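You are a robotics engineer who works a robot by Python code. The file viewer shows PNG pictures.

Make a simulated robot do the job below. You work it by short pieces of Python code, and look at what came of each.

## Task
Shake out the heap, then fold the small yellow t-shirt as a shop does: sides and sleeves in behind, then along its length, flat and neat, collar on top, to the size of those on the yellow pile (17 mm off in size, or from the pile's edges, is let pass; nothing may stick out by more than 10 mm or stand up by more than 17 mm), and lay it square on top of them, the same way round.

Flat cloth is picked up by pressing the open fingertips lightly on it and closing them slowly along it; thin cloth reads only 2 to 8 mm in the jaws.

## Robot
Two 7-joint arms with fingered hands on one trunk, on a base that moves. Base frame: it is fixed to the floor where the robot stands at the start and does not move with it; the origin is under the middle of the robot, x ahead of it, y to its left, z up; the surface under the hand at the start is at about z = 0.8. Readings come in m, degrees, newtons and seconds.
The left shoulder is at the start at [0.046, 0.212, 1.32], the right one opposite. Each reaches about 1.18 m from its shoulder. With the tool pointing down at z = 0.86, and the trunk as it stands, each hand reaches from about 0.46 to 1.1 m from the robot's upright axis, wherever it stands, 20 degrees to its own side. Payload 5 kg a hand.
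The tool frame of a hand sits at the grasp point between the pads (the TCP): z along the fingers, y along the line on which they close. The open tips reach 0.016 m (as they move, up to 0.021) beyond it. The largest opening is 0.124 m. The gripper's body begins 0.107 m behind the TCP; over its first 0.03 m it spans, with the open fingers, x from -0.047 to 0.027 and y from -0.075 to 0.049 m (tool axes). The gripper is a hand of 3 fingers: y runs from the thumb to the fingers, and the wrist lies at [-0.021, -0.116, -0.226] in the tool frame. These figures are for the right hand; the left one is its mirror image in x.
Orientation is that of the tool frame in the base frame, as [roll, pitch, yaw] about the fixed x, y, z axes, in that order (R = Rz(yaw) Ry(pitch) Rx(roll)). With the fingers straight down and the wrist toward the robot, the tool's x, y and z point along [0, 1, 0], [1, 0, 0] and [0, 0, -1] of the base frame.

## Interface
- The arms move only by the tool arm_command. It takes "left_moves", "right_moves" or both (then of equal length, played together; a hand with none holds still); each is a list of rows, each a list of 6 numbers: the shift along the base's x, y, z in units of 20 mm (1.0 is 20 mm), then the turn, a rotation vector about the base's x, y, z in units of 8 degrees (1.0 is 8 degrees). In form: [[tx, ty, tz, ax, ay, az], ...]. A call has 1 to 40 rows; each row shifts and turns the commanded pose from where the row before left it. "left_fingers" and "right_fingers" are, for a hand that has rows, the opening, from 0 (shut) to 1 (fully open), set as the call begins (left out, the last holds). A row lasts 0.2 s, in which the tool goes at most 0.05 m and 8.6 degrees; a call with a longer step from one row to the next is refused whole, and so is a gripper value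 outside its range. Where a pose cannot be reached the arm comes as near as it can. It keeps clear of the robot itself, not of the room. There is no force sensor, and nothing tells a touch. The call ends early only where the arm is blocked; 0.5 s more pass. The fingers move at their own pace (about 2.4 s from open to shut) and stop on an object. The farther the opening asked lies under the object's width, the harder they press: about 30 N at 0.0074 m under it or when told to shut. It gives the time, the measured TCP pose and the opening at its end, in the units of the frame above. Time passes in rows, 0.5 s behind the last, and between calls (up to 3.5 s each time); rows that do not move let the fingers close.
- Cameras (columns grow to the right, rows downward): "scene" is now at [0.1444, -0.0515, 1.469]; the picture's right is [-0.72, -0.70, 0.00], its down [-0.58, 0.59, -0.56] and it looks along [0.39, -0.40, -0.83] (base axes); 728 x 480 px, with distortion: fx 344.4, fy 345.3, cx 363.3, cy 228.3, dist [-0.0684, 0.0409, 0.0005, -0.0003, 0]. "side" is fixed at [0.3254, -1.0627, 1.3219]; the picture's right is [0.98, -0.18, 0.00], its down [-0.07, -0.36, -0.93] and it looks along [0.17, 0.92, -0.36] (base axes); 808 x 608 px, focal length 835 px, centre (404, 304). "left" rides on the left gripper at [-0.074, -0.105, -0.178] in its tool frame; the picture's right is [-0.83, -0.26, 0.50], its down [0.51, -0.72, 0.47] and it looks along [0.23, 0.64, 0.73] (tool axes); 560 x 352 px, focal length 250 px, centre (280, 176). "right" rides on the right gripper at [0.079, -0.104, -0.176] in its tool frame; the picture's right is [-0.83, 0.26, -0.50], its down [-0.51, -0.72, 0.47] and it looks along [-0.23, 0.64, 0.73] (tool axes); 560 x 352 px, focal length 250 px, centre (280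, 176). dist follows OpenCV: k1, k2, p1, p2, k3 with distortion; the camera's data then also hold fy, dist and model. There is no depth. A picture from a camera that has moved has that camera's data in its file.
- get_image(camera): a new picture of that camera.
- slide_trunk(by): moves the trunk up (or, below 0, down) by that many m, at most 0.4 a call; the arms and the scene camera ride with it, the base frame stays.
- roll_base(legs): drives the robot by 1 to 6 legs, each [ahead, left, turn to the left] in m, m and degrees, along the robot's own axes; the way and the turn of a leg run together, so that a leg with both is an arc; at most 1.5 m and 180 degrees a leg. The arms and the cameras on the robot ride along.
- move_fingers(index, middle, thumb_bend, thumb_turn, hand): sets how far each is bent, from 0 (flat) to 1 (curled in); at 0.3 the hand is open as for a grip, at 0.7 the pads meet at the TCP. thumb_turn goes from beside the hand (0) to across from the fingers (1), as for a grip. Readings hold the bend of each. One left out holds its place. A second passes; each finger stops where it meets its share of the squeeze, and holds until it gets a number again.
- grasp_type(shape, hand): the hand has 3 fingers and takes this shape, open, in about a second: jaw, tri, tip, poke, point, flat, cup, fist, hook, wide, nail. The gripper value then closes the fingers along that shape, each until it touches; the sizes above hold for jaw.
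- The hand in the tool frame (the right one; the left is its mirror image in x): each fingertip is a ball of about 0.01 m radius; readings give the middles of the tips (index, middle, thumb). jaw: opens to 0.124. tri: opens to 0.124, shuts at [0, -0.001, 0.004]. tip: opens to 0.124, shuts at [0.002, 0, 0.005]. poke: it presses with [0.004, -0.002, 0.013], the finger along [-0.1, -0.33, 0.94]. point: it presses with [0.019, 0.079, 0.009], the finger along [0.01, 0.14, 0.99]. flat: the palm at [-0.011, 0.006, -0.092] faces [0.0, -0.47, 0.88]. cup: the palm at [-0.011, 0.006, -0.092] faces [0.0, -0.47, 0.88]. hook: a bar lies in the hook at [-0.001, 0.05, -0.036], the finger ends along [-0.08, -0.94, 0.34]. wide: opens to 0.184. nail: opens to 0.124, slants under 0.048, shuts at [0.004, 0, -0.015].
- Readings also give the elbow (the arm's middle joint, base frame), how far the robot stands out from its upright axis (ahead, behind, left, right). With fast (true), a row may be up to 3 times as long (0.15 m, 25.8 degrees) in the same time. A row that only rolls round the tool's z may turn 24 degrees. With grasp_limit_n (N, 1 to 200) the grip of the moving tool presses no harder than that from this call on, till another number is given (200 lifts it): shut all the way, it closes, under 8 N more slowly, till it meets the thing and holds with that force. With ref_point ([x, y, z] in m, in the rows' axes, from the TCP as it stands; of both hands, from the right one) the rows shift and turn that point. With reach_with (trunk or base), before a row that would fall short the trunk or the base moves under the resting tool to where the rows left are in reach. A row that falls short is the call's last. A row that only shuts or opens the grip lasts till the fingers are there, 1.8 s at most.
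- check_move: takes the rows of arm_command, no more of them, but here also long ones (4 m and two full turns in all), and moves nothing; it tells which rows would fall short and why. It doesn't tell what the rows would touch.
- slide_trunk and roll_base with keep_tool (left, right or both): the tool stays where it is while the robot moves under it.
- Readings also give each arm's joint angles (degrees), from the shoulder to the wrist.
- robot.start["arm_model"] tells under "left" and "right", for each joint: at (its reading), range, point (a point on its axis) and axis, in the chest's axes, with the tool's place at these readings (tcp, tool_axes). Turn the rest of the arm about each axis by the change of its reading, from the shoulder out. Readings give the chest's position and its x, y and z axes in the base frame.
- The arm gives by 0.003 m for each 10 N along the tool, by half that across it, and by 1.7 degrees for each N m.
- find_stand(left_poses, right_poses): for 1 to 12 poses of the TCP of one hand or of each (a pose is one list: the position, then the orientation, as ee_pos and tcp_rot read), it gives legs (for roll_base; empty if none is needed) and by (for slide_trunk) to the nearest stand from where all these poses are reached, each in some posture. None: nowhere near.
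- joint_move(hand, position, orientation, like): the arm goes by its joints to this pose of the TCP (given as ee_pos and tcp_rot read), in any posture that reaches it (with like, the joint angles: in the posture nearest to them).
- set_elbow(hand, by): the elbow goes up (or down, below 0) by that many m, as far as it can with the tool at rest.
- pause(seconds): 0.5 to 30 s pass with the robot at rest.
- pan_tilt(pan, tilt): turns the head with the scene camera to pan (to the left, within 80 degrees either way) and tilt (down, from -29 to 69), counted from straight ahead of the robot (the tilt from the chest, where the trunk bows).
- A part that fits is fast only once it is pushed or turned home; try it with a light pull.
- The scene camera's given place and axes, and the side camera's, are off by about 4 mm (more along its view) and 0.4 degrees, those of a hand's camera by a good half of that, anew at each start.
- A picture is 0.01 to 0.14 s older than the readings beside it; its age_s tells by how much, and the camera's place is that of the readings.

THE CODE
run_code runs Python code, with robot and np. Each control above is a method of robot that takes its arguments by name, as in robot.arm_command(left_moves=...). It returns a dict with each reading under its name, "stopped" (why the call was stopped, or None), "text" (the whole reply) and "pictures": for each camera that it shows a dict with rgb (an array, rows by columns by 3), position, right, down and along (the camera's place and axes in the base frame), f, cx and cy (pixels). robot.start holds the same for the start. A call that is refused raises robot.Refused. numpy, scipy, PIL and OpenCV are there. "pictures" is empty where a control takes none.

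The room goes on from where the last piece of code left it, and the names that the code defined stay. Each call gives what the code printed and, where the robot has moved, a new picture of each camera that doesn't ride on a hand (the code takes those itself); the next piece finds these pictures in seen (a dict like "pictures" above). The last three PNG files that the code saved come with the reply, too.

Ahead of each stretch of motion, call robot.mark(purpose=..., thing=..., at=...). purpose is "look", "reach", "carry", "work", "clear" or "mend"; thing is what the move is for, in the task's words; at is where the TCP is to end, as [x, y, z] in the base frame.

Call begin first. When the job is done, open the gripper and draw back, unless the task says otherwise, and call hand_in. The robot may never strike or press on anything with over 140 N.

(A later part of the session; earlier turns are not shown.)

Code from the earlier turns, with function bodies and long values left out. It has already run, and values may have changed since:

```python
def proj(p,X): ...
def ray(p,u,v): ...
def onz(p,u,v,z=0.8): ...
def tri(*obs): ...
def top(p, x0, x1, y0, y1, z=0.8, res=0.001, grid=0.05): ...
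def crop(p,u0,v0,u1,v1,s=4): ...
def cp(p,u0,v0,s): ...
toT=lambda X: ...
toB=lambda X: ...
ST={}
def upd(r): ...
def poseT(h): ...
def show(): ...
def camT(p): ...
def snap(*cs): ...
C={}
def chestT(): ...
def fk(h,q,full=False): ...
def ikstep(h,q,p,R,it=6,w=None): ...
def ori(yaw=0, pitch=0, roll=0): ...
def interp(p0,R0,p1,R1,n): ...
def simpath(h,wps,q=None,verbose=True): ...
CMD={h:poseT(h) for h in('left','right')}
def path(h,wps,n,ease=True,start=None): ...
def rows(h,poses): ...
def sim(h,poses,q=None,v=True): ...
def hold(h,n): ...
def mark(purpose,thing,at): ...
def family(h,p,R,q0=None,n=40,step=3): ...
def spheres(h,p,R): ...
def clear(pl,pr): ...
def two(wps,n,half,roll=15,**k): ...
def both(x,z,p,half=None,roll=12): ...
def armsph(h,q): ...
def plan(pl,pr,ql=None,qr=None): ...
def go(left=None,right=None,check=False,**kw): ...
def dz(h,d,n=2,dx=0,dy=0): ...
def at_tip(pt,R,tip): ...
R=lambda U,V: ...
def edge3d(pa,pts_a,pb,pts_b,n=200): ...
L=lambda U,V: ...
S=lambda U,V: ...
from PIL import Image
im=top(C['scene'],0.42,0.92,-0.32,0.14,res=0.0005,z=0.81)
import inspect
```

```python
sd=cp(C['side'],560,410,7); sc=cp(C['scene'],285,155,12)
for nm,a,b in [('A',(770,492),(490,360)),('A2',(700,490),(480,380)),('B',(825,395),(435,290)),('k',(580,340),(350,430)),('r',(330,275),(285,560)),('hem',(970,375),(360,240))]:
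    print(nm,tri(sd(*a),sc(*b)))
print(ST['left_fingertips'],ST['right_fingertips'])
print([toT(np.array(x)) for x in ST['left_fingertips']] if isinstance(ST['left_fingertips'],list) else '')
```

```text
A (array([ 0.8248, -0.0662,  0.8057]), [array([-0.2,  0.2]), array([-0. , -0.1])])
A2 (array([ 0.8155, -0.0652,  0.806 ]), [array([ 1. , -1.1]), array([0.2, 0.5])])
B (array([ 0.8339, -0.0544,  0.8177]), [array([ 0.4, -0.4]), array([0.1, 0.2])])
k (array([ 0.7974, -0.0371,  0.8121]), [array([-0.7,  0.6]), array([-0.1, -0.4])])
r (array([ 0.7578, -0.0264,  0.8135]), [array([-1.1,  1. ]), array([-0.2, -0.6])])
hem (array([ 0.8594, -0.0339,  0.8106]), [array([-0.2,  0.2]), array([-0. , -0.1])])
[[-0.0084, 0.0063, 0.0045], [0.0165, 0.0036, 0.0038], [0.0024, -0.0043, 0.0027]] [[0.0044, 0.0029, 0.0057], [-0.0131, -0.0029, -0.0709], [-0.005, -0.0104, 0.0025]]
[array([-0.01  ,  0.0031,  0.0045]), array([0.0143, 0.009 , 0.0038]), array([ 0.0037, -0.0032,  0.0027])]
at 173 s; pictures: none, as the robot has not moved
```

```python
print(ST["left joints allow a turn about the tool's z of"])
am=robot.start['arm_model']['left']
print({k:(v['range'] if isinstance(v,dict) and 'range' in v else None) for k,v in am.items()} if isinstance(am,dict) else am)
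print(CMD['left'][0],CMD['right'][0])
for yaw,pit,rol in [(-92,-3,0),(-105,-3,0),(-115,-3,0),(-105,-8,0),(-105,-3,8),(-105,-3,-8)]:
    pl=path('left',[(np.array([0.815,-0.05,0.84]),ori(yaw,pit,rol)),(np.array([0.815,-0.05,0.82]),ori(yaw,pit,rol))],6)
    print(yaw,pit,rol)
    plan(pl,hold('right',6))
```

```text
[20.0, -100.0]
{'at': None, 'range': None, 'point': None, 'axis': None, 'slides': None, 'tcp': None, 'tool_axes': None}
[ 0.846 -0.055  0.84 ] [ 0.531 -0.084  0.845]
-92 -3 0
arm-arm 0.131  maxY 0.199 elbowY 0.134 table 0.101 under shelf z 1.15 err 0.0000 q6 -91 
   ql [ 68.  13. -26.  52.  61. -89. -78.] qr [ 51.  39. -68. 120.  15. -39.  34.] elbows [0.4  0.13 1.04] [ 0.25 -0.66  1.  ]
-105 -3 0
arm-arm 0.140  maxY 0.185 elbowY 0.120 table 0.101 under shelf z 1.15 err 0.0000 q6 -95 
   ql [ 72.  11. -29.  45.  63. -94. -92.] qr [ 51.  39. -68. 120.  15. -39.  34.] elbows [0.43 0.12 1.06] [ 0.25 -0.66  1.  ]
-115 -3 0
arm-arm 0.143  maxY 0.178 elbowY 0.113 table 0.101 under shelf z 1.16 err 0.0000 q6 -99 
   ql [  76.    9.  -31.   38.   64.  -97. -102.] qr [ 51.  39. -68. 120.  15. -39.  34.] elbows [0.44 0.1  1.09] [ 0.25 -0.66  1.  ]
-105 -8 0
arm-arm 0.133  maxY 0.185 elbowY 0.120 table 0.102 under shelf z 1.16 err 0.0000 q6 -95 
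   ql [ 72.  11. -31.  47.  60. -94. -89.] qr [ 51.  39. -68. 120.  15. -39.  34.] elbows [0.42 0.12 1.06] [ 0.25 -0.66  1.  ]
-105 -3 8
arm-arm 0.130  maxY 0.207 elbowY 0.142 table 0.100 under shelf z 1.15 err 0.0000 q6 -91 
   ql [ 67.  14. -28.  55.  64. -90. -92.] qr [ 51.  39. -68. 120.  15. -39.  34.] elbows [0.4  0.14 1.03] [ 0.25 -0.66  1.  ]
-105 -3 -8
arm-arm 0.144  maxY 0.170 elbowY 0.105 table 0.100 under shelf z 1.16 err 0.0000 q6 -98 
   ql [ 79.   7. -30.  29.  62. -97. -94.] qr [ 51.  39. -68. 120.  15. -39.  34.] elbows [0.46 0.08 1.11] [ 0.25 -0.66  1.  ]
at 173 s; pictures: none, as the robot has not moved
```

```python
print(np.array(am['range']).round(0).tolist())
pl=path('left',[(np.array([0.815,-0.05,0.84]),ori(-105,-3,4)),(np.array([0.815,-0.05,0.82]),ori(-105,-3,4))],6)
r=go(left=pl,check=True)
print(r if not isinstance(r,dict) else r.get('text'))
```

```text
[[-66.0, 170.0], [-23.0, 147.0], [-147.0, 147.0], [2.0, 144.0], [-164.0, 164.0], [-115.0, 115.0], [-172.0, 172.0]]
sim left err 0.000 elbow [0.411 0.128 1.048] maxY 0.131 minZ 1.048 q [ 70.  12. -28.  50.  63. -92. -92.] q6min -93
  max step 0.014 m 4.3 deg
every row is in reach
left fingertips at the last pose, as now bent (base frame): [[0.741, -0.324, 0.813], [0.76, -0.336, 0.816], [0.755, -0.322, 0.818]]
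None
at 175 s; pictures: scene, side
```

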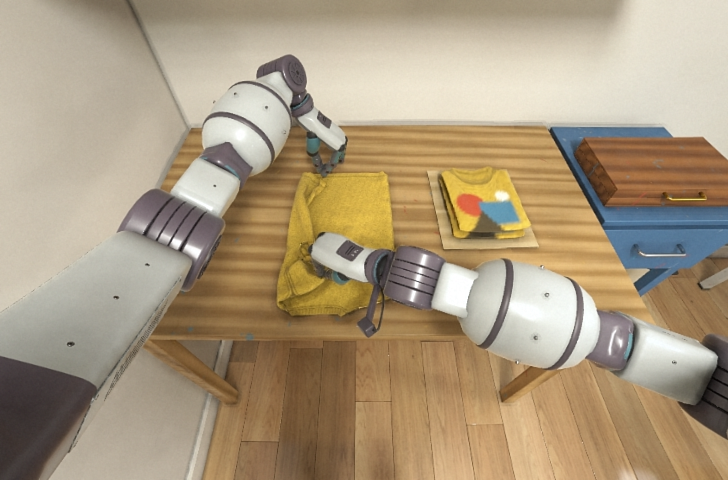

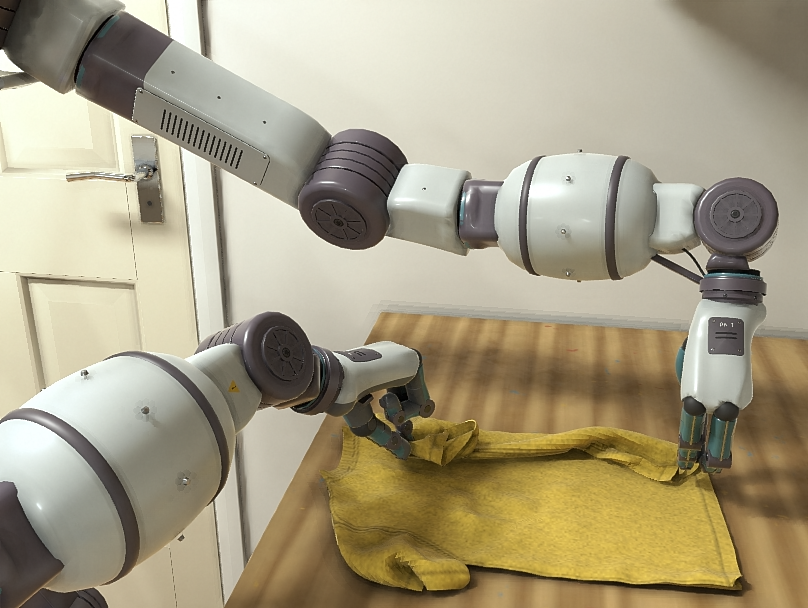

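```python
def tipsW(h):
    p,R=poseT(h)
    return np.array([p+R@np.array(t) for t in ST[h+'_fingertips']]).round(4)
mark('mend','left flap hem corner of the yellow t-shirt',[0.817,-0.052,0.821])
Rl=ori(-108,-3,0)
pl=path('left',[(np.array([0.822,-0.052,0.841]),Rl),(np.array([0.817,-0.052,0.835]),Rl),(np.array([0.817,-0.052,0.822]),Rl)],7)
go(left=pl,lf=0.27)
show(); print(ST['left_fingertips']); print(tipsW('left'))
snap('scene','side')
crop(C['side'],560,410,740,500,7).save('a.png')
crop(C['scene'],285,155,355,235,12).save('b.png')
```

```text
left meas-cmd mm [ 1.1  0.3 -0.2] deg [ 0.3  0.1 -0.1] tips [[-0.0081, 0.0267, 0.0051], [0.0154, 0.0264, 0.0043], [0.0002, -0.0276, 0.0034]] bend [0.59, 0.59, 0.6, 1.0]
t 177.7 stopped None base [-0.0791, -0.1542, -19.8] chest [ 0.007  -0.17    1.3262]
left p [ 0.8181 -0.0517  0.8218] y [-0.31 -0.95 -0.06] z [ 0.01  0.05 -1.  ] gap 0.0312 elbow [0.434 0.106 1.076] q [73.9, 9.8, -29.3, 41.3, 62.8, -95.1, -95.2]
right p [ 0.5315 -0.0843  0.8444] y [0.59 0.7  0.4 ] z [ 0.25  0.31 -0.92] gap 0.0 elbow [ 0.25  -0.657  0.998] q [51.6, 39.1, -68.4, 119.9, 15.8, -38.6, 33.6]
t 177.7 stopped None base [-0.0791, -0.1542, -19.8] chest [ 0.007  -0.17    1.3262]
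left p [ 0.8181 -0.0517  0.8218] y [-0.31 -0.95 -0.06] z [ 0.01  0.05 -1.  ] gap 0.0312 elbow [0.434 0.106 1.076] q [73.9, 9.8, -29.3, 41.3, 62.8, -95.1, -95.2]
right p [ 0.5315 -0.0843  0.8444] y [0.59 0.7  0.4 ] z [ 0.25  0.31 -0.92] gap 0.0 elbow [ 0.25  -0.657  0.998] q [51.6, 39.1, -68.4, 119.9, 15.8, -38.6, 33.6]
[[-0.0081, 0.0267, 0.0051], [0.0154, 0.0264, 0.0043], [0.0002, -0.0276, 0.0034]]
[[ 0.8022 -0.0743  0.8152]
 [ 0.8246 -0.0813  0.816 ]
 [ 0.8269 -0.0254  0.8199]]
at 178 s; pictures: scene, side, a.png, b.png
```

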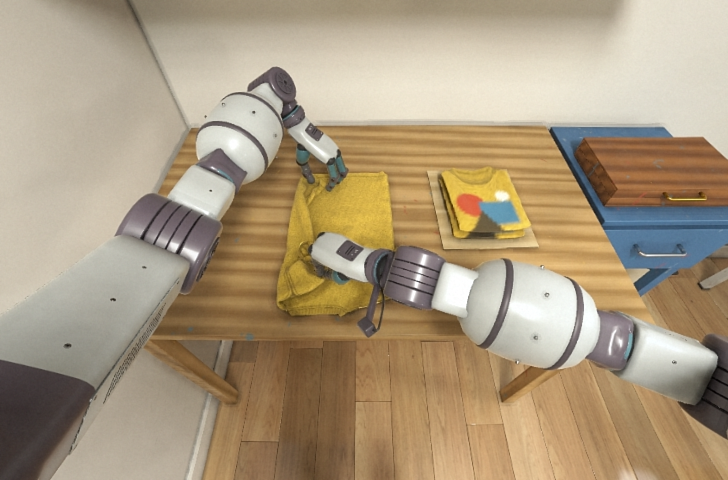

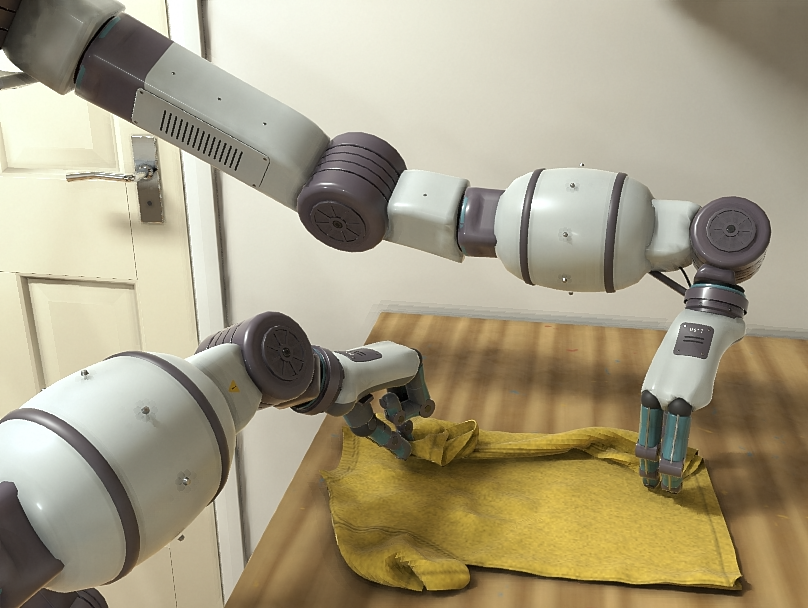

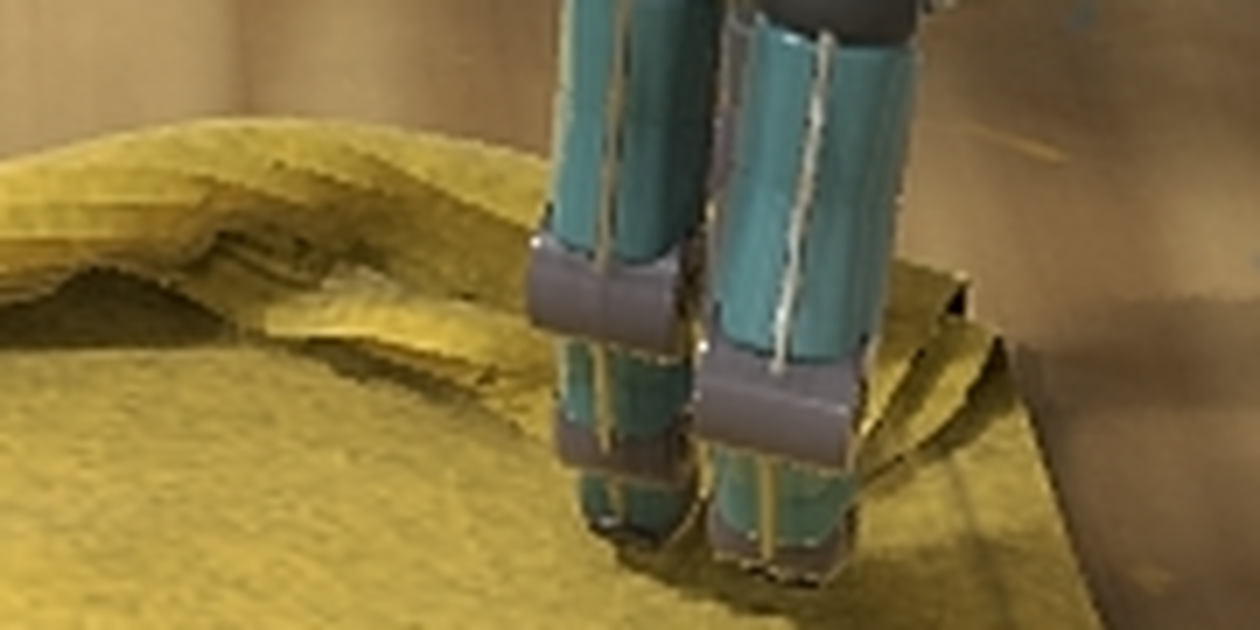

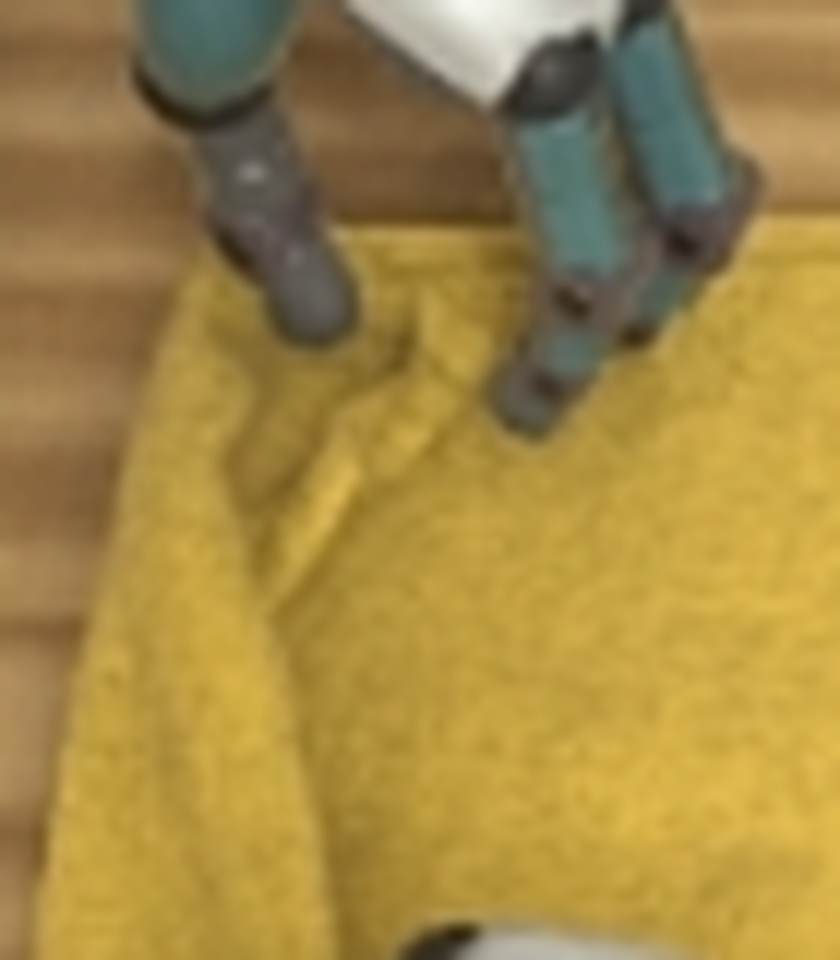

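```python
go(left=dz('left',-0.0035,n=2,dx=-0.002))
print(tipsW('left'))
snap('scene','side')
crop(C['side'],560,410,740,500,7).save('a.png')
crop(C['scene'],285,155,355,235,12).save('b.png')
```

```text
left meas-cmd mm [ 0.3 -0.3 -1.3] deg [ 0.3  0.1 -0.1] tips [[-0.0081, 0.0267, 0.0051], [0.0154, 0.0264, 0.0043], [0.0002, -0.0276, 0.0034]] bend [0.59, 0.59, 0.6, 1.0]
t 178.3 stopped None base [-0.0791, -0.1542, -19.8] chest [ 0.007  -0.1699  1.3262]
left p [ 0.8153 -0.0523  0.8172] y [-0.31 -0.95 -0.06] z [ 0.01  0.05 -1.  ] gap 0.0312 elbow [0.431 0.106 1.072] q [73.5, 9.9, -29.3, 41.7, 62.7, -94.9, -95.1]
right p [ 0.5312 -0.0841  0.8441] y [0.59 0.7  0.4 ] z [ 0.25  0.31 -0.92] gap 0.0 elbow [ 0.25  -0.657  0.998] q [51.5, 39.1, -68.4, 119.9, 15.8, -38.6, 33.6]
[[ 0.7994 -0.0749  0.8106]
 [ 0.8218 -0.0819  0.8114]
 [ 0.8241 -0.026   0.8153]]
at 178 s; pictures: scene, side, a.png, b.png
```

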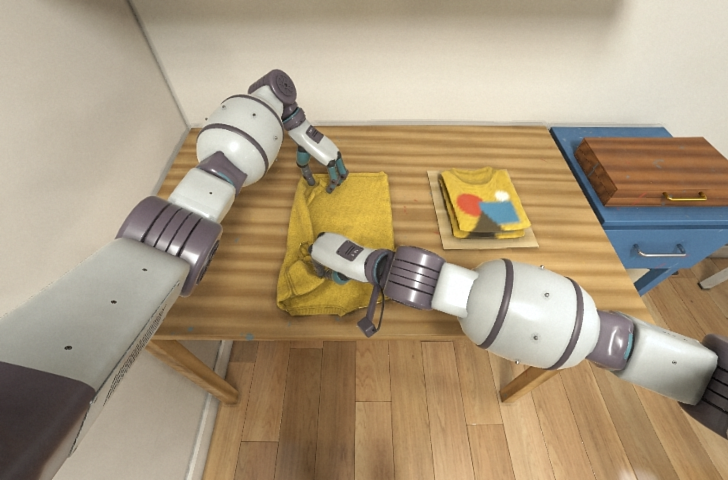

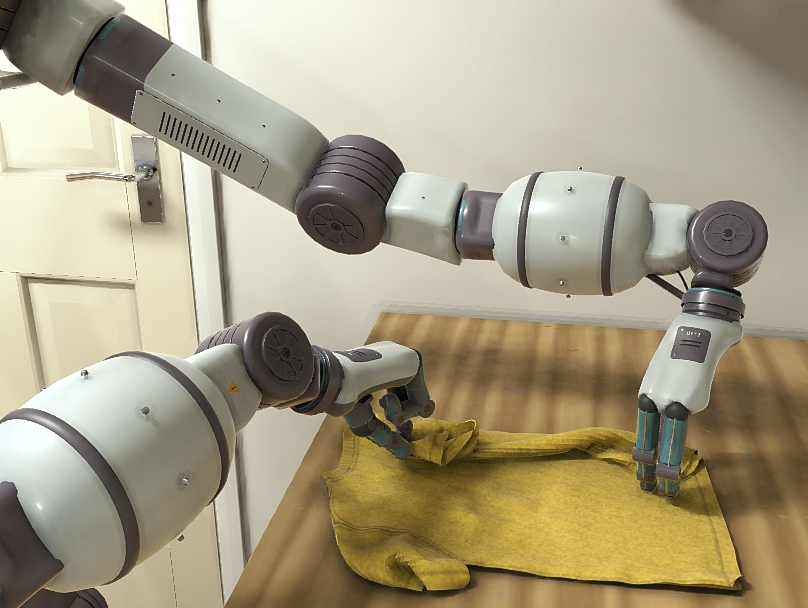

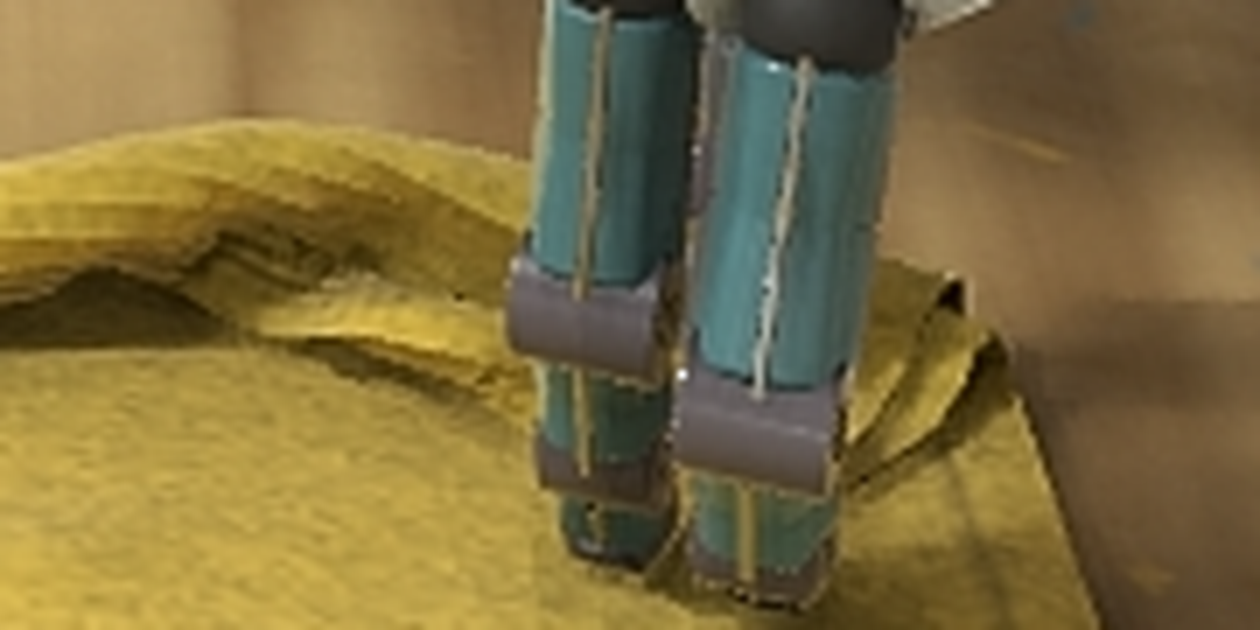

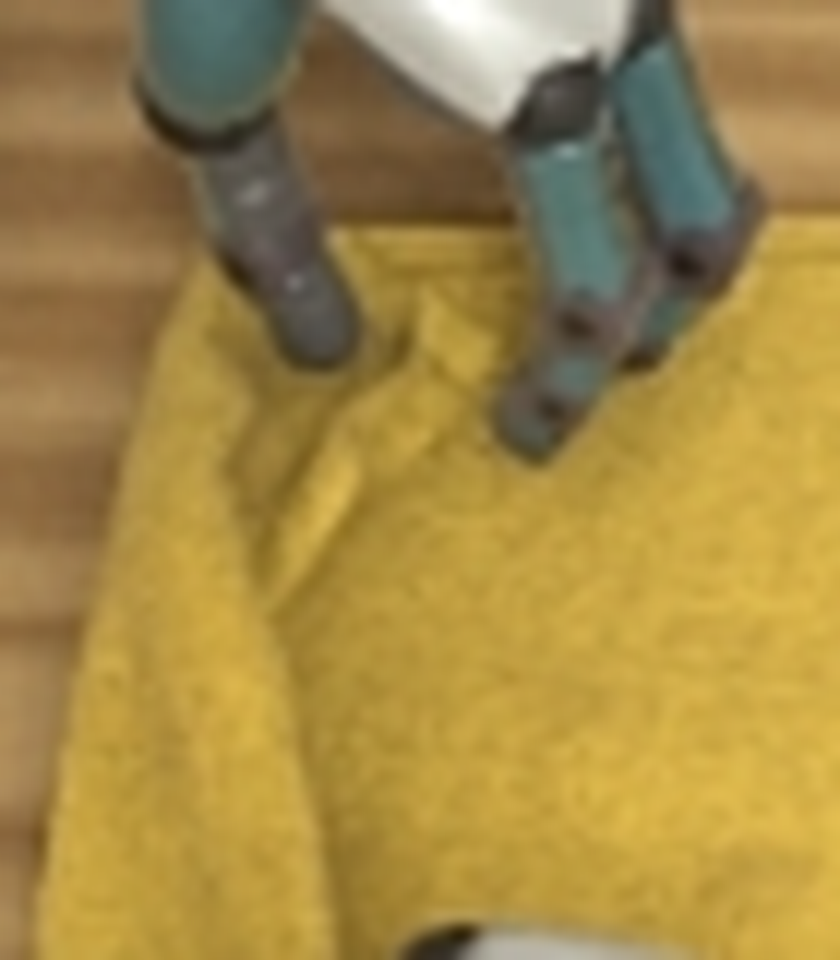

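```python
go(left=hold('left',2),lf=0.13)
go(left=hold('left',3),lf=0.0)
print(tipsW('left'))
mark('mend','left flap hem corner of the yellow t-shirt',[0.835,-0.055,0.835])
go(left=path('left',[(np.array([0.822,-0.053,0.832]),ori(-106,-3,0)),(np.array([0.832,-0.054,0.836]),ori(-102,-3,0))],4))
snap('scene','side')
crop(C['side'],560,410,740,500,7).save('a.png')
crop(C['scene'],285,155,355,235,12).save('b.png')
```

```text
left meas-cmd mm [ 0.5 -0.2 -0.9] deg [ 0.3  0.1 -0.1] tips [[-0.0088, 0.0103, 0.0024], [0.0146, 0.014, 0.002], [-0.0009, -0.0095, 0.0]] bend [0.71, 0.69, 0.65, 1.0]
t 179.2 stopped None base [-0.0791, -0.1542, -19.8] chest [ 0.0069 -0.1699  1.3262]
left p [ 0.8155 -0.0522  0.8176] y [-0.31 -0.95 -0.06] z [ 0.01  0.05 -1.  ] gap 0.0187 elbow [0.431 0.106 1.072] q [73.5, 9.9, -29.3, 41.7, 62.7, -94.9, -95.1]
right p [ 0.5312 -0.0841  0.8442] y [0.59 0.7  0.4 ] z [ 0.25  0.31 -0.92] gap 0.0 elbow [ 0.25  -0.657  0.998] q [51.5, 39.1, -68.4, 119.9, 15.8, -38.6, 33.6]
left meas-cmd mm [ 0.3 -0.1 -1. ] deg [ 0.3  0.1 -0.1] tips [[-0.0043, 0.0097, 0.0042], [0.0158, 0.0065, 0.003], [0.0017, -0.0069, 0.0013]] bend [0.7, 0.71, 0.69, 1.0]
t 180.9 stopped None base [-0.0791, -0.1542, -19.8] chest [ 0.0069 -0.1699  1.3262]
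left p [ 0.8153 -0.0521  0.8175] y [-0.31 -0.95 -0.06] z [ 0.01  0.05 -1.  ] gap 0.0036 elbow [0.431 0.106 1.072] q [73.5, 9.9, -29.3, 41.7, 62.7, -95.0, -95.1]
right p [ 0.5312 -0.0841  0.8441] y [0.59 0.7  0.4 ] z [ 0.25  0.31 -0.92] gap 0.0 elbow [ 0.25  -0.657  0.998] q [51.5, 39.1, -68.4, 119.9, 15.8, -38.6, 33.6]
[[ 0.8083 -0.0597  0.8128]
 [ 0.8284 -0.063   0.8141]
 [ 0.8191 -0.046   0.8166]]
left meas-cmd mm [ 0.3 -0.8 -1.4] deg [-0.2  0.5 -0.2] tips [[-0.0064, 0.009, 0.0047], [0.0161, 0.0054, 0.0028], [0.0, -0.0071, 0.0024]] bend [0.7, 0.71, 0.7, 1.0]
t 182.3 stopped None base [-0.0791, -0.1541, -19.8] chest [ 0.007  -0.17    1.3262]
left p [ 0.8323 -0.0548  0.8346] y [-0.21 -0.98 -0.05] z [ 0.    0.05 -1.  ] gap 0.0 elbow [0.438 0.104 1.083] q [74.9, 9.4, -27.9, 40.5, 62.3, -93.0, -90.5]
right p [ 0.5312 -0.0842  0.8441] y [0.59 0.7  0.4 ] z [ 0.25  0.31 -0.92] gap 0.0 elbow [ 0.25  -0.657  0.998] q [51.5, 39.1, -68.4, 119.9, 15.8, -38.6, 33.6]
at 183 s; pictures: scene, side, a.png, b.png
```

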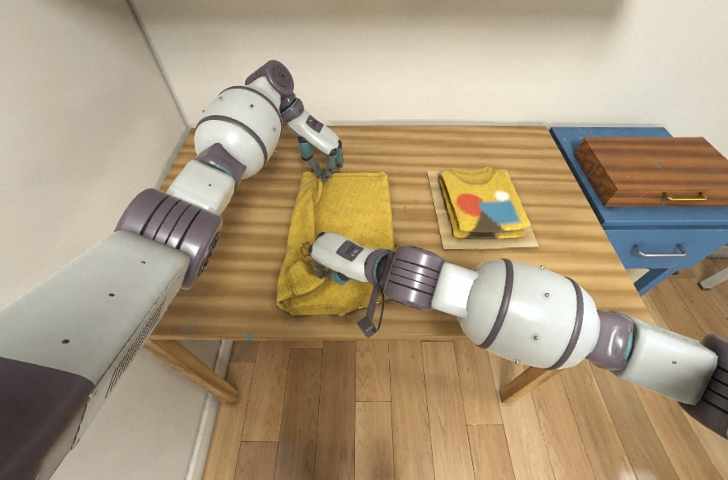

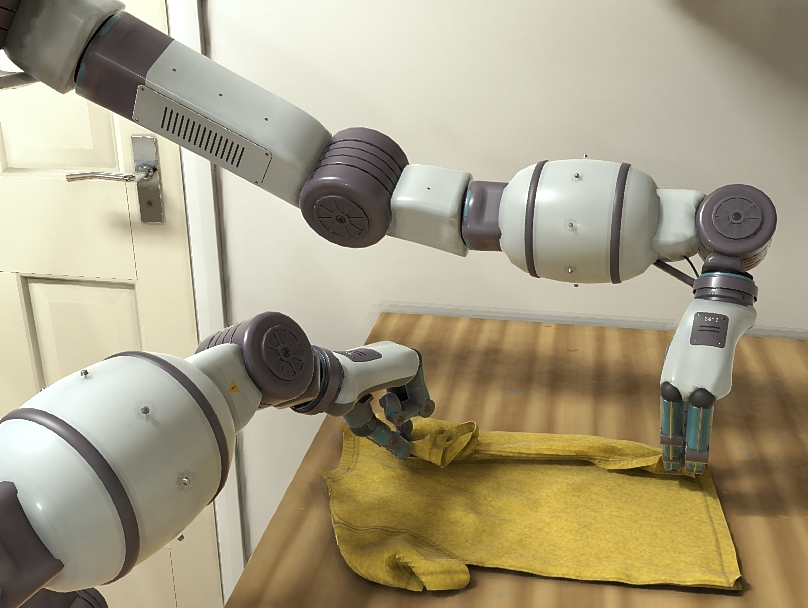

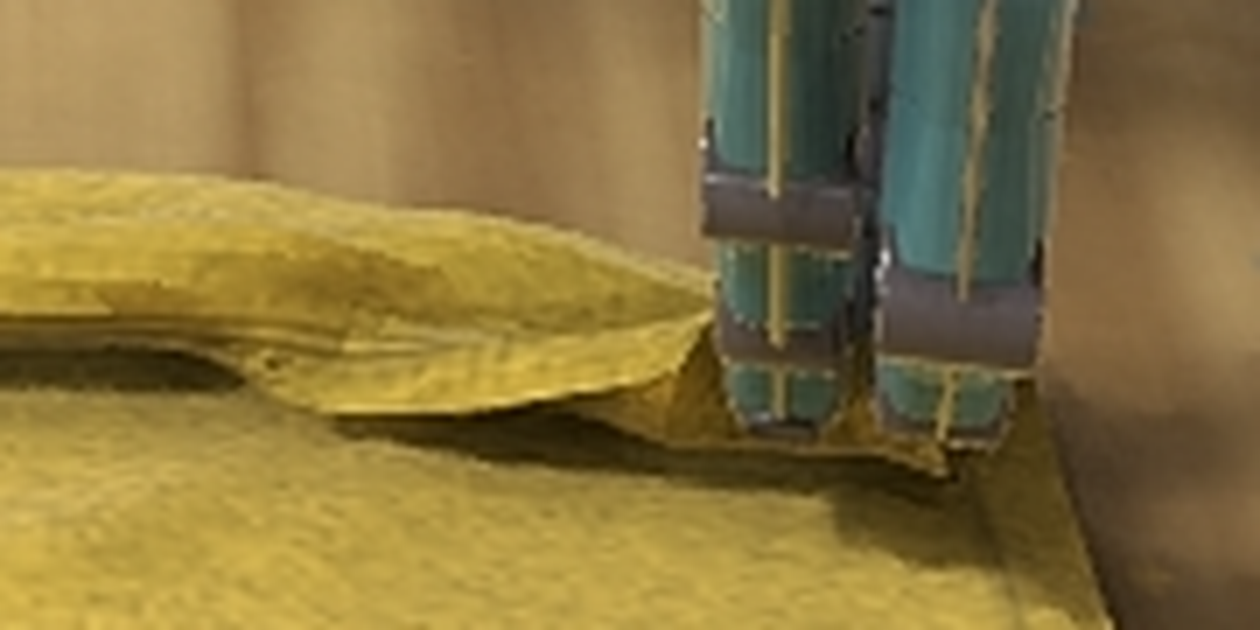

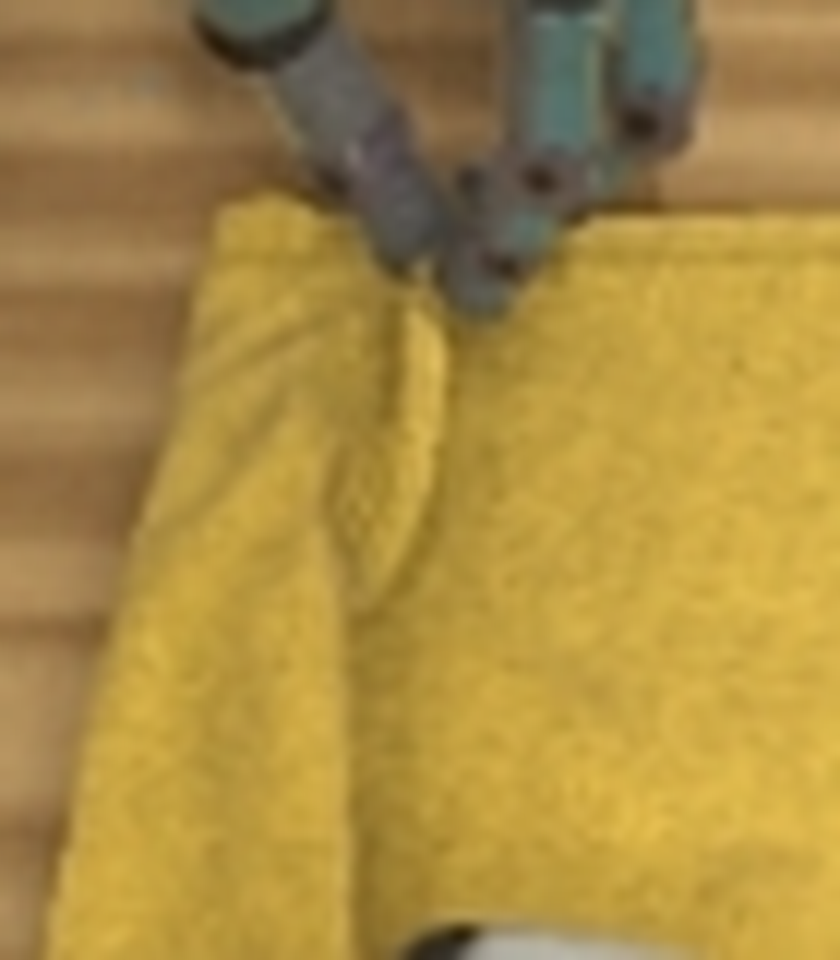

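```python
mark('work','left side and sleeve of the yellow t-shirt',[0.851,-0.046,0.829])
pl=path('left',[(np.array([0.851,-0.046,0.829]),ori(-92,-8,0))],5)
pr=path('right',[(np.array([0.531,-0.090,0.834]),ori(50,24,0))],5)
go(left=pl,right=pr)
snap('scene','side','right')
top(C['scene'],0.42,0.92,-0.32,0.14,res=0.0005,z=0.81).save('a.png')
crop(C['side'],340,380,760,520,3).save('b.png')
```

```text
left meas-cmd mm [ 1.2 -0.3 -0.9] deg [-0.1  0.1 -0.1] tips [[-0.0064, 0.009, 0.0047], [0.0161, 0.0054, 0.0028], [0.0011, -0.0081, 0.0021]] bend [0.69, 0.71, 0.7, 1.0]
right meas-cmd mm [ 0.1 -0.7 -1.1] deg [-0.1  0.3  0.2] tips [[0.0044, 0.0029, 0.0057], [-0.0131, -0.0029, -0.0709], [-0.005, -0.0104, 0.0025]] bend [0.7, 1.0, 0.7, 1.0]
t 184.2 stopped None base [-0.0791, -0.1542, -19.8] chest [ 0.0069 -0.1701  1.3262]
left p [ 0.8522 -0.0463  0.8281] y [-0.04 -0.99 -0.14] z [ 0.    0.14 -0.99] gap 0.0 elbow [0.439 0.102 1.084] q [75.1, 9.3, -28.8, 40.6, 57.5, -87.6, -81.4]
right p [ 0.5311 -0.0907  0.8329] y [0.59 0.7  0.4 ] z [ 0.25  0.31 -0.92] gap 0.0 elbow [ 0.244 -0.661  0.997] q [50.7, 39.7, -68.4, 119.1, 15.4, -37.0, 33.4]
at 184 s; pictures: scene, side, a.png, b.png
```

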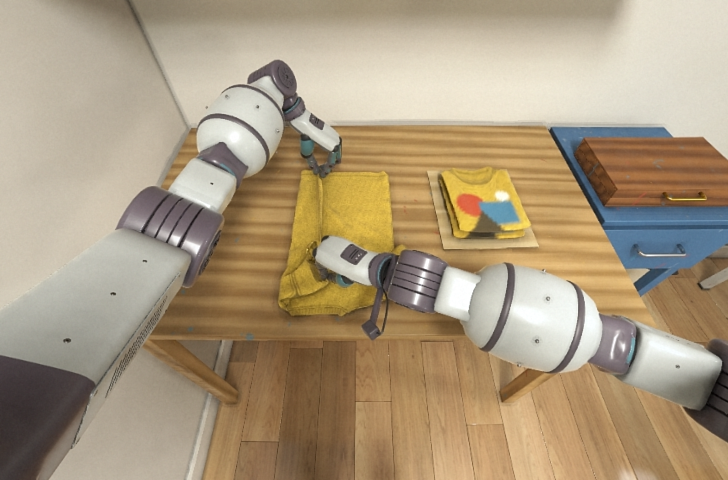

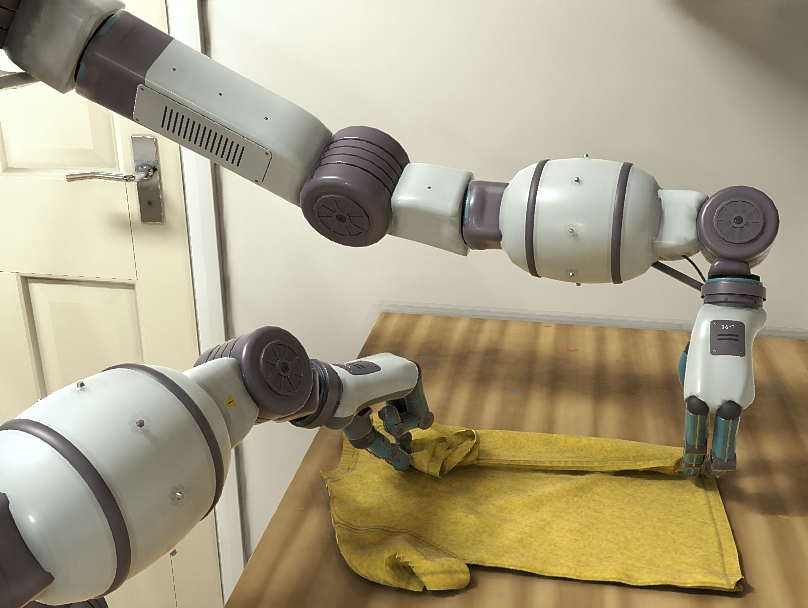

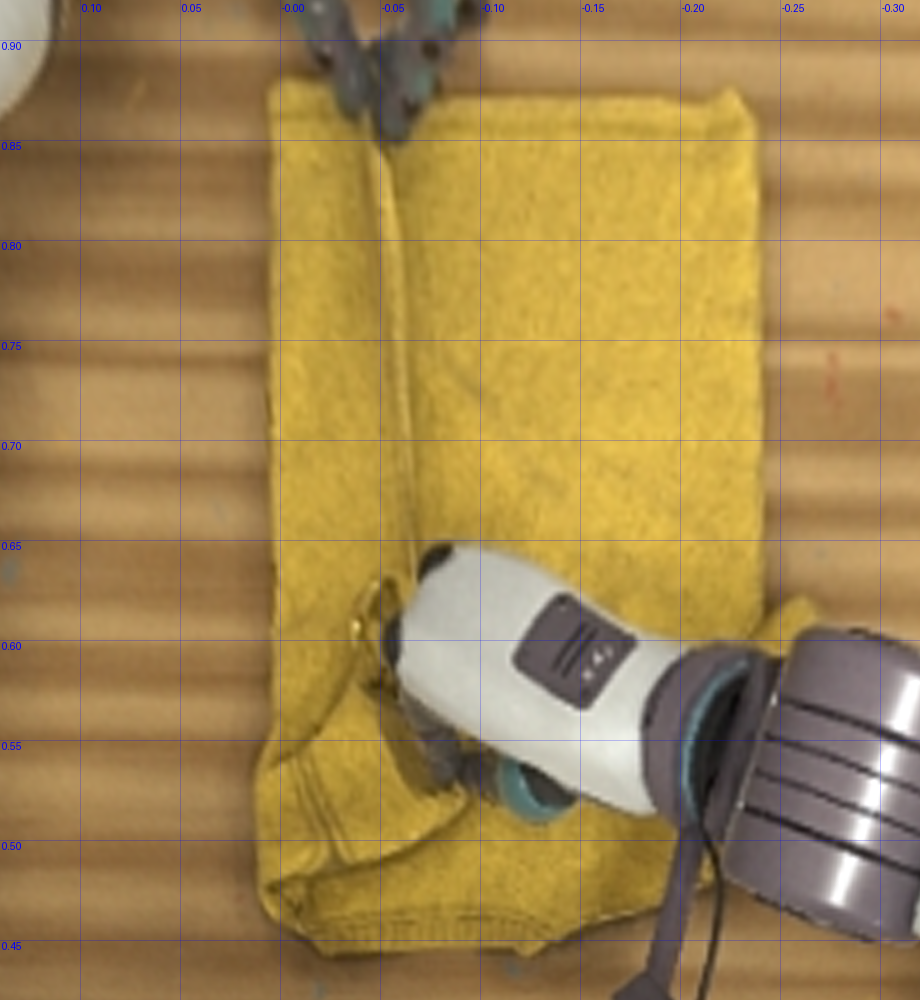

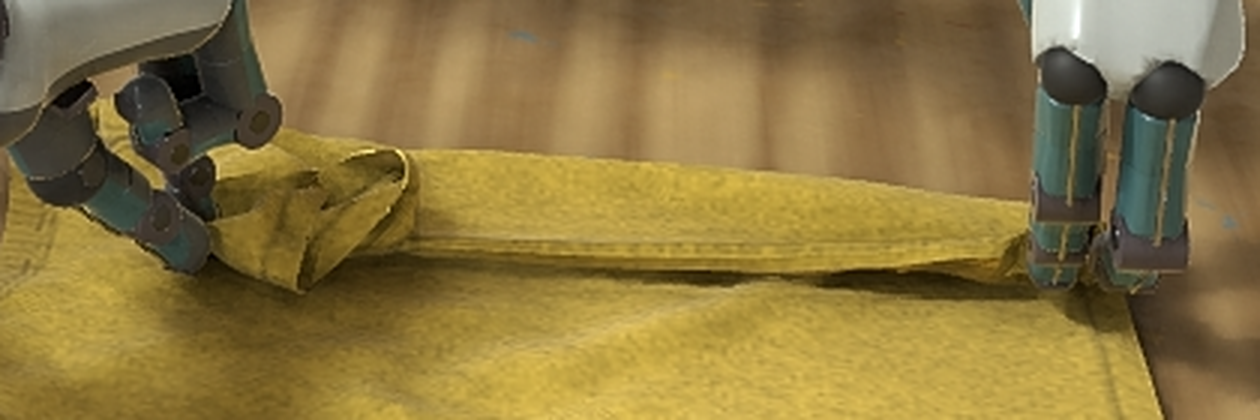

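```python
mark('work','left side and sleeve of the yellow t-shirt',[0.846,-0.037,0.823])
pl=path('left',[(np.array([0.846,-0.037,0.823]),ori(-92,-2,0))],4)
pr=path('right',[(np.array([0.531,-0.085,0.828]),ori(50,24,0))],4)
go(left=pl,right=pr)
snap('scene','side')
top(C['scene'],0.42,0.92,-0.32,0.14,res=0.0005,z=0.81).save('a.png')
crop(C['side'],340,380,760,520,3).save('b.png')
```

```text
left meas-cmd mm [ 0.4  0.  -0.4] deg [ 0.2 -0.2 -0.1] tips [[-0.0064, 0.009, 0.0047], [0.0152, 0.0059, 0.0027], [0.0, -0.0069, 0.0024]] bend [0.69, 0.71, 0.7, 1.0]
right meas-cmd mm [ 0.2  0.1 -0.9] deg [-0.1  0.3  0.2] tips [[0.0044, 0.0029, 0.0057], [-0.0131, -0.0029, -0.0709], [-0.005, -0.0104, 0.0025]] bend [0.7, 1.0, 0.7, 1.0]
t 185.5 stopped None base [-0.0791, -0.1542, -19.8] chest [ 0.0069 -0.1698  1.3262]
left p [ 0.8464 -0.037   0.8226] y [-0.04 -1.   -0.04] z [ 0.    0.04 -1.  ] gap 0.0 elbow [0.431 0.115 1.073] q [73.4, 10.6, -25.5, 41.0, 61.2, -87.7, -84.5]
right p [ 0.5312 -0.0849  0.8271] y [0.59 0.7  0.4 ] z [ 0.25  0.31 -0.92] gap 0.0 elbow [ 0.243 -0.655  0.992] q [50.3, 38.8, -68.4, 118.3, 14.8, -36.9, 33.3]
at 186 s; pictures: scene, side, a.png, b.png
```

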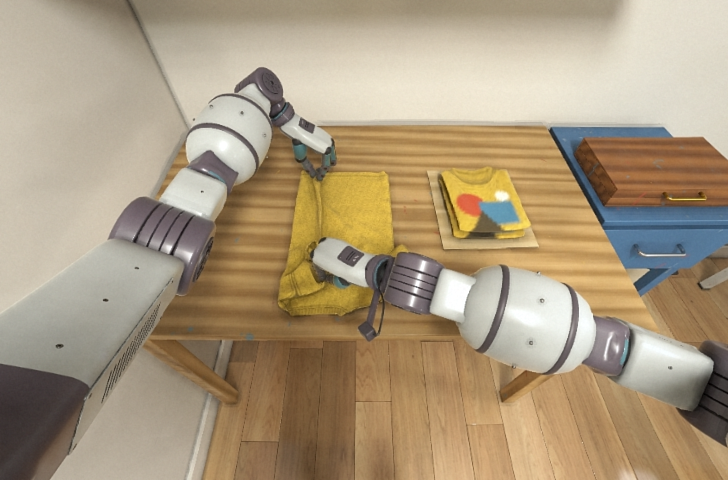

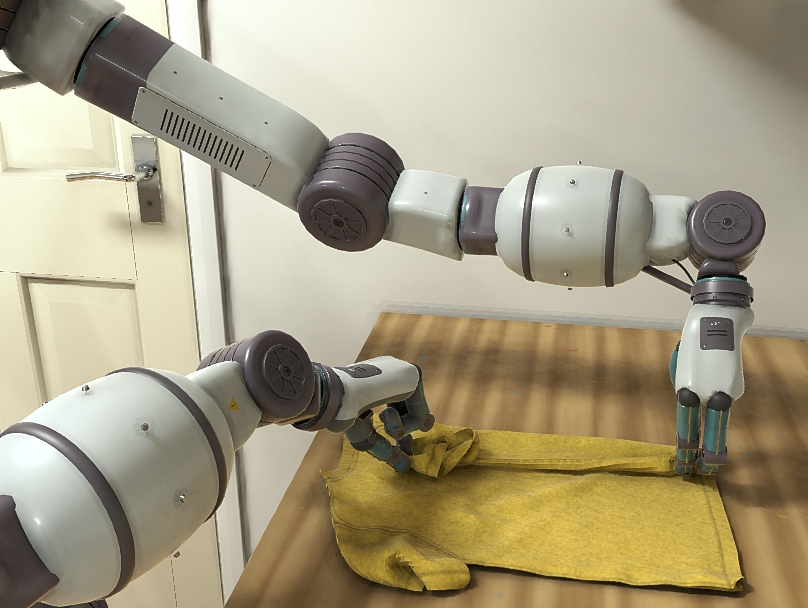

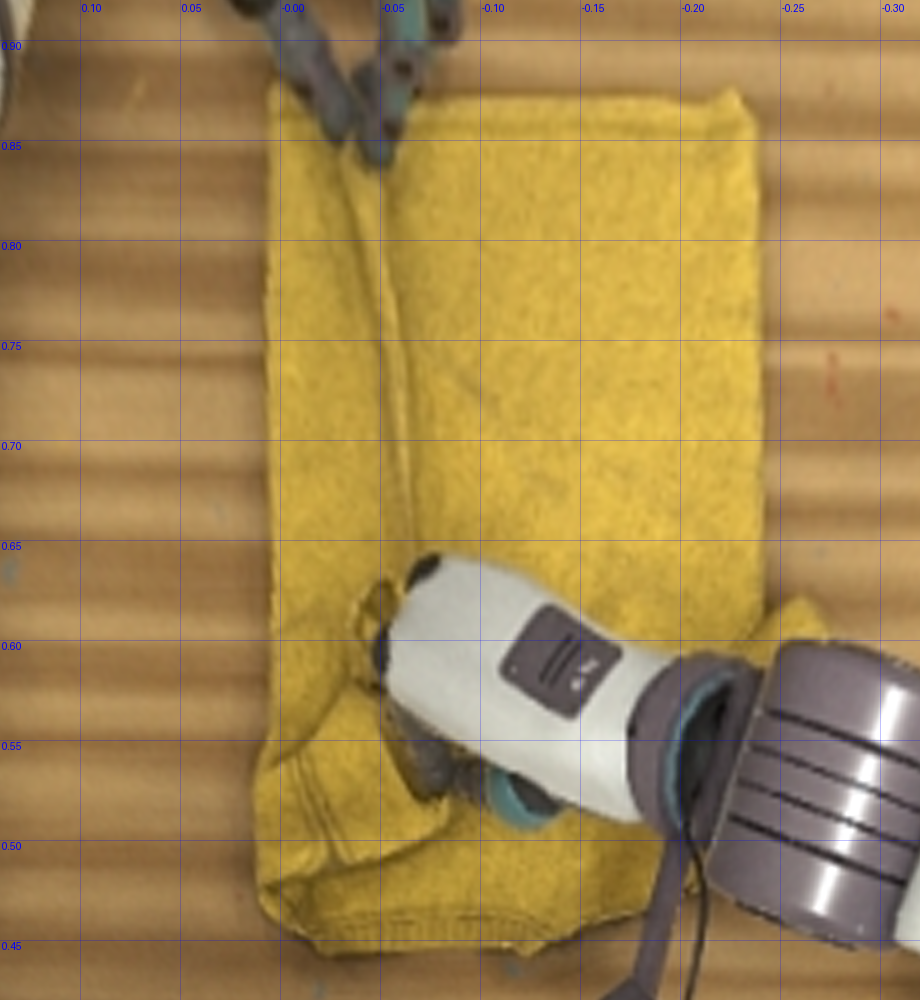

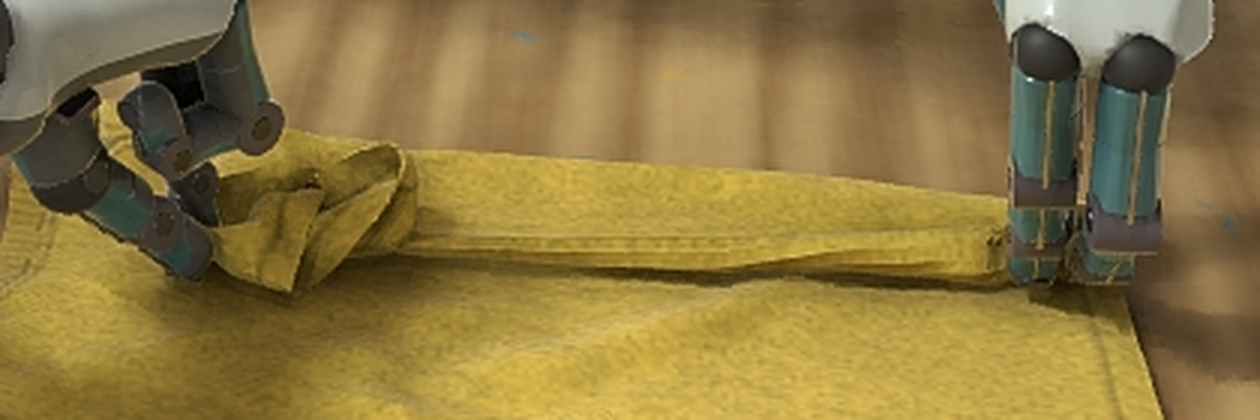

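```python
mark('clear','left side and sleeve of the yellow t-shirt',[0.85,-0.11,0.87])
go(left=hold('left',1),right=hold('right',1),lf=0.16,rf=0.17)
pl=path('left',[(np.array([0.847,-0.055,0.8235]),ori(-92,-2,0)),(np.array([0.848,-0.075,0.826]),ori(-92,-2,0)),(np.array([0.85,-0.12,0.868]),ori(-90,-2,0))],9)
pr=path('right',[(np.array([0.524,-0.102,0.830]),ori(50,24,0)),(np.array([0.516,-0.125,0.842]),ori(52,22,0)),(np.array([0.52,-0.22,0.90]),ori(62,10,0))],9)
plan(pl,pr)
go(left=pl,right=pr)
snap('scene','side','right')
top(C['scene'],0.42,0.92,-0.32,0.14,res=0.0005,z=0.81).save('a.png')
crop(C['side'],340,380,760,520,3).save('b.png')
Image.fromarray(C['right']['rgb']).resize((1120,704)).save('c.png')
```

```text
left meas-cmd mm [ 0.5 -0.3 -0.5] deg [ 0.2 -0.2 -0.1] tips [[-0.0098, 0.0189, 0.0046], [0.0153, 0.0193, 0.0036], [0.0002, -0.0213, 0.0029]] bend [0.64, 0.64, 0.63, 1.0]
right meas-cmd mm [ 0.6 -0.4 -0.3] deg [-0.1 -0.2  0.1] tips [[0.002, 0.0196, 0.0044], [-0.0134, -0.0031, -0.0568], [0.0007, -0.0209, 0.0032]] bend [0.62, 0.93, 0.63, 1.0]
t 187.0 stopped None base [-0.0791, -0.1542, -19.8] chest [ 0.0068 -0.17    1.3262]
left p [ 0.8465 -0.0373  0.8225] y [-0.04 -1.   -0.04] z [ 0.    0.04 -1.  ] gap 0.0218 elbow [0.431 0.115 1.074] q [73.4, 10.6, -25.6, 40.9, 61.2, -87.7, -84.5]
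right p [ 0.5316 -0.0854  0.8277] y [0.58 0.7  0.41] z [ 0.26  0.31 -0.91] gap 0.0234 elbow [ 0.242 -0.656  0.991] q [50.0, 38.8, -68.2, 118.4, 14.2, -36.8, 33.3]
arm-arm 0.171  maxY 0.176 elbowY 0.111 table 0.090 under shelf z 1.17 err 0.0000 q6 -88 
   ql [ 74.   6. -27.  46.  59. -88. -75.] qr [ 75.  56. -81. 125.  56. -38.  10.] elbows [0.44 0.08 1.08] [ 0.27 -0.76  1.16]
left meas-cmd mm [ 0.7 -0.  -0.4] deg [ 0.1 -0.1 -0.1] tips [[-0.0098, 0.0189, 0.0046], [0.0153, 0.0193, 0.0036], [0.0002, -0.0213, 0.0029]] bend [0.64, 0.64, 0.63, 1.0]
right meas-cmd mm [-0.1  0.3  0.1] deg [ 0.2 -0.1 -0.1] tips [[0.002, 0.0196, 0.0044], [-0.0134, -0.0031, -0.0568], [-0.0003, -0.0219, 0.0034]] bend [0.62, 0.93, 0.63, 1.0]
t 189.5 stopped None base [-0.0791, -0.1542, -19.8] chest [ 0.0071 -0.1698  1.3262]
left p [ 0.8507 -0.12    0.8676] y [-0.   -1.   -0.04] z [ 0.    0.04 -1.  ] gap 0.0218 elbow [0.439 0.082 1.08 ] q [74.7, 6.8, -28.0, 45.4, 60.5, -87.1, -74.6]
right p [ 0.5199 -0.2197  0.9001] y [0.46 0.87 0.18] z [ 0.08  0.16 -0.98] gap 0.0218 elbow [ 0.272 -0.76   1.158] q [74.1, 56.3, -80.5, 124.7, 56.2, -38.0, 9.9]
at 189 s; pictures: scene, side, a.png, b.png, c.png
```

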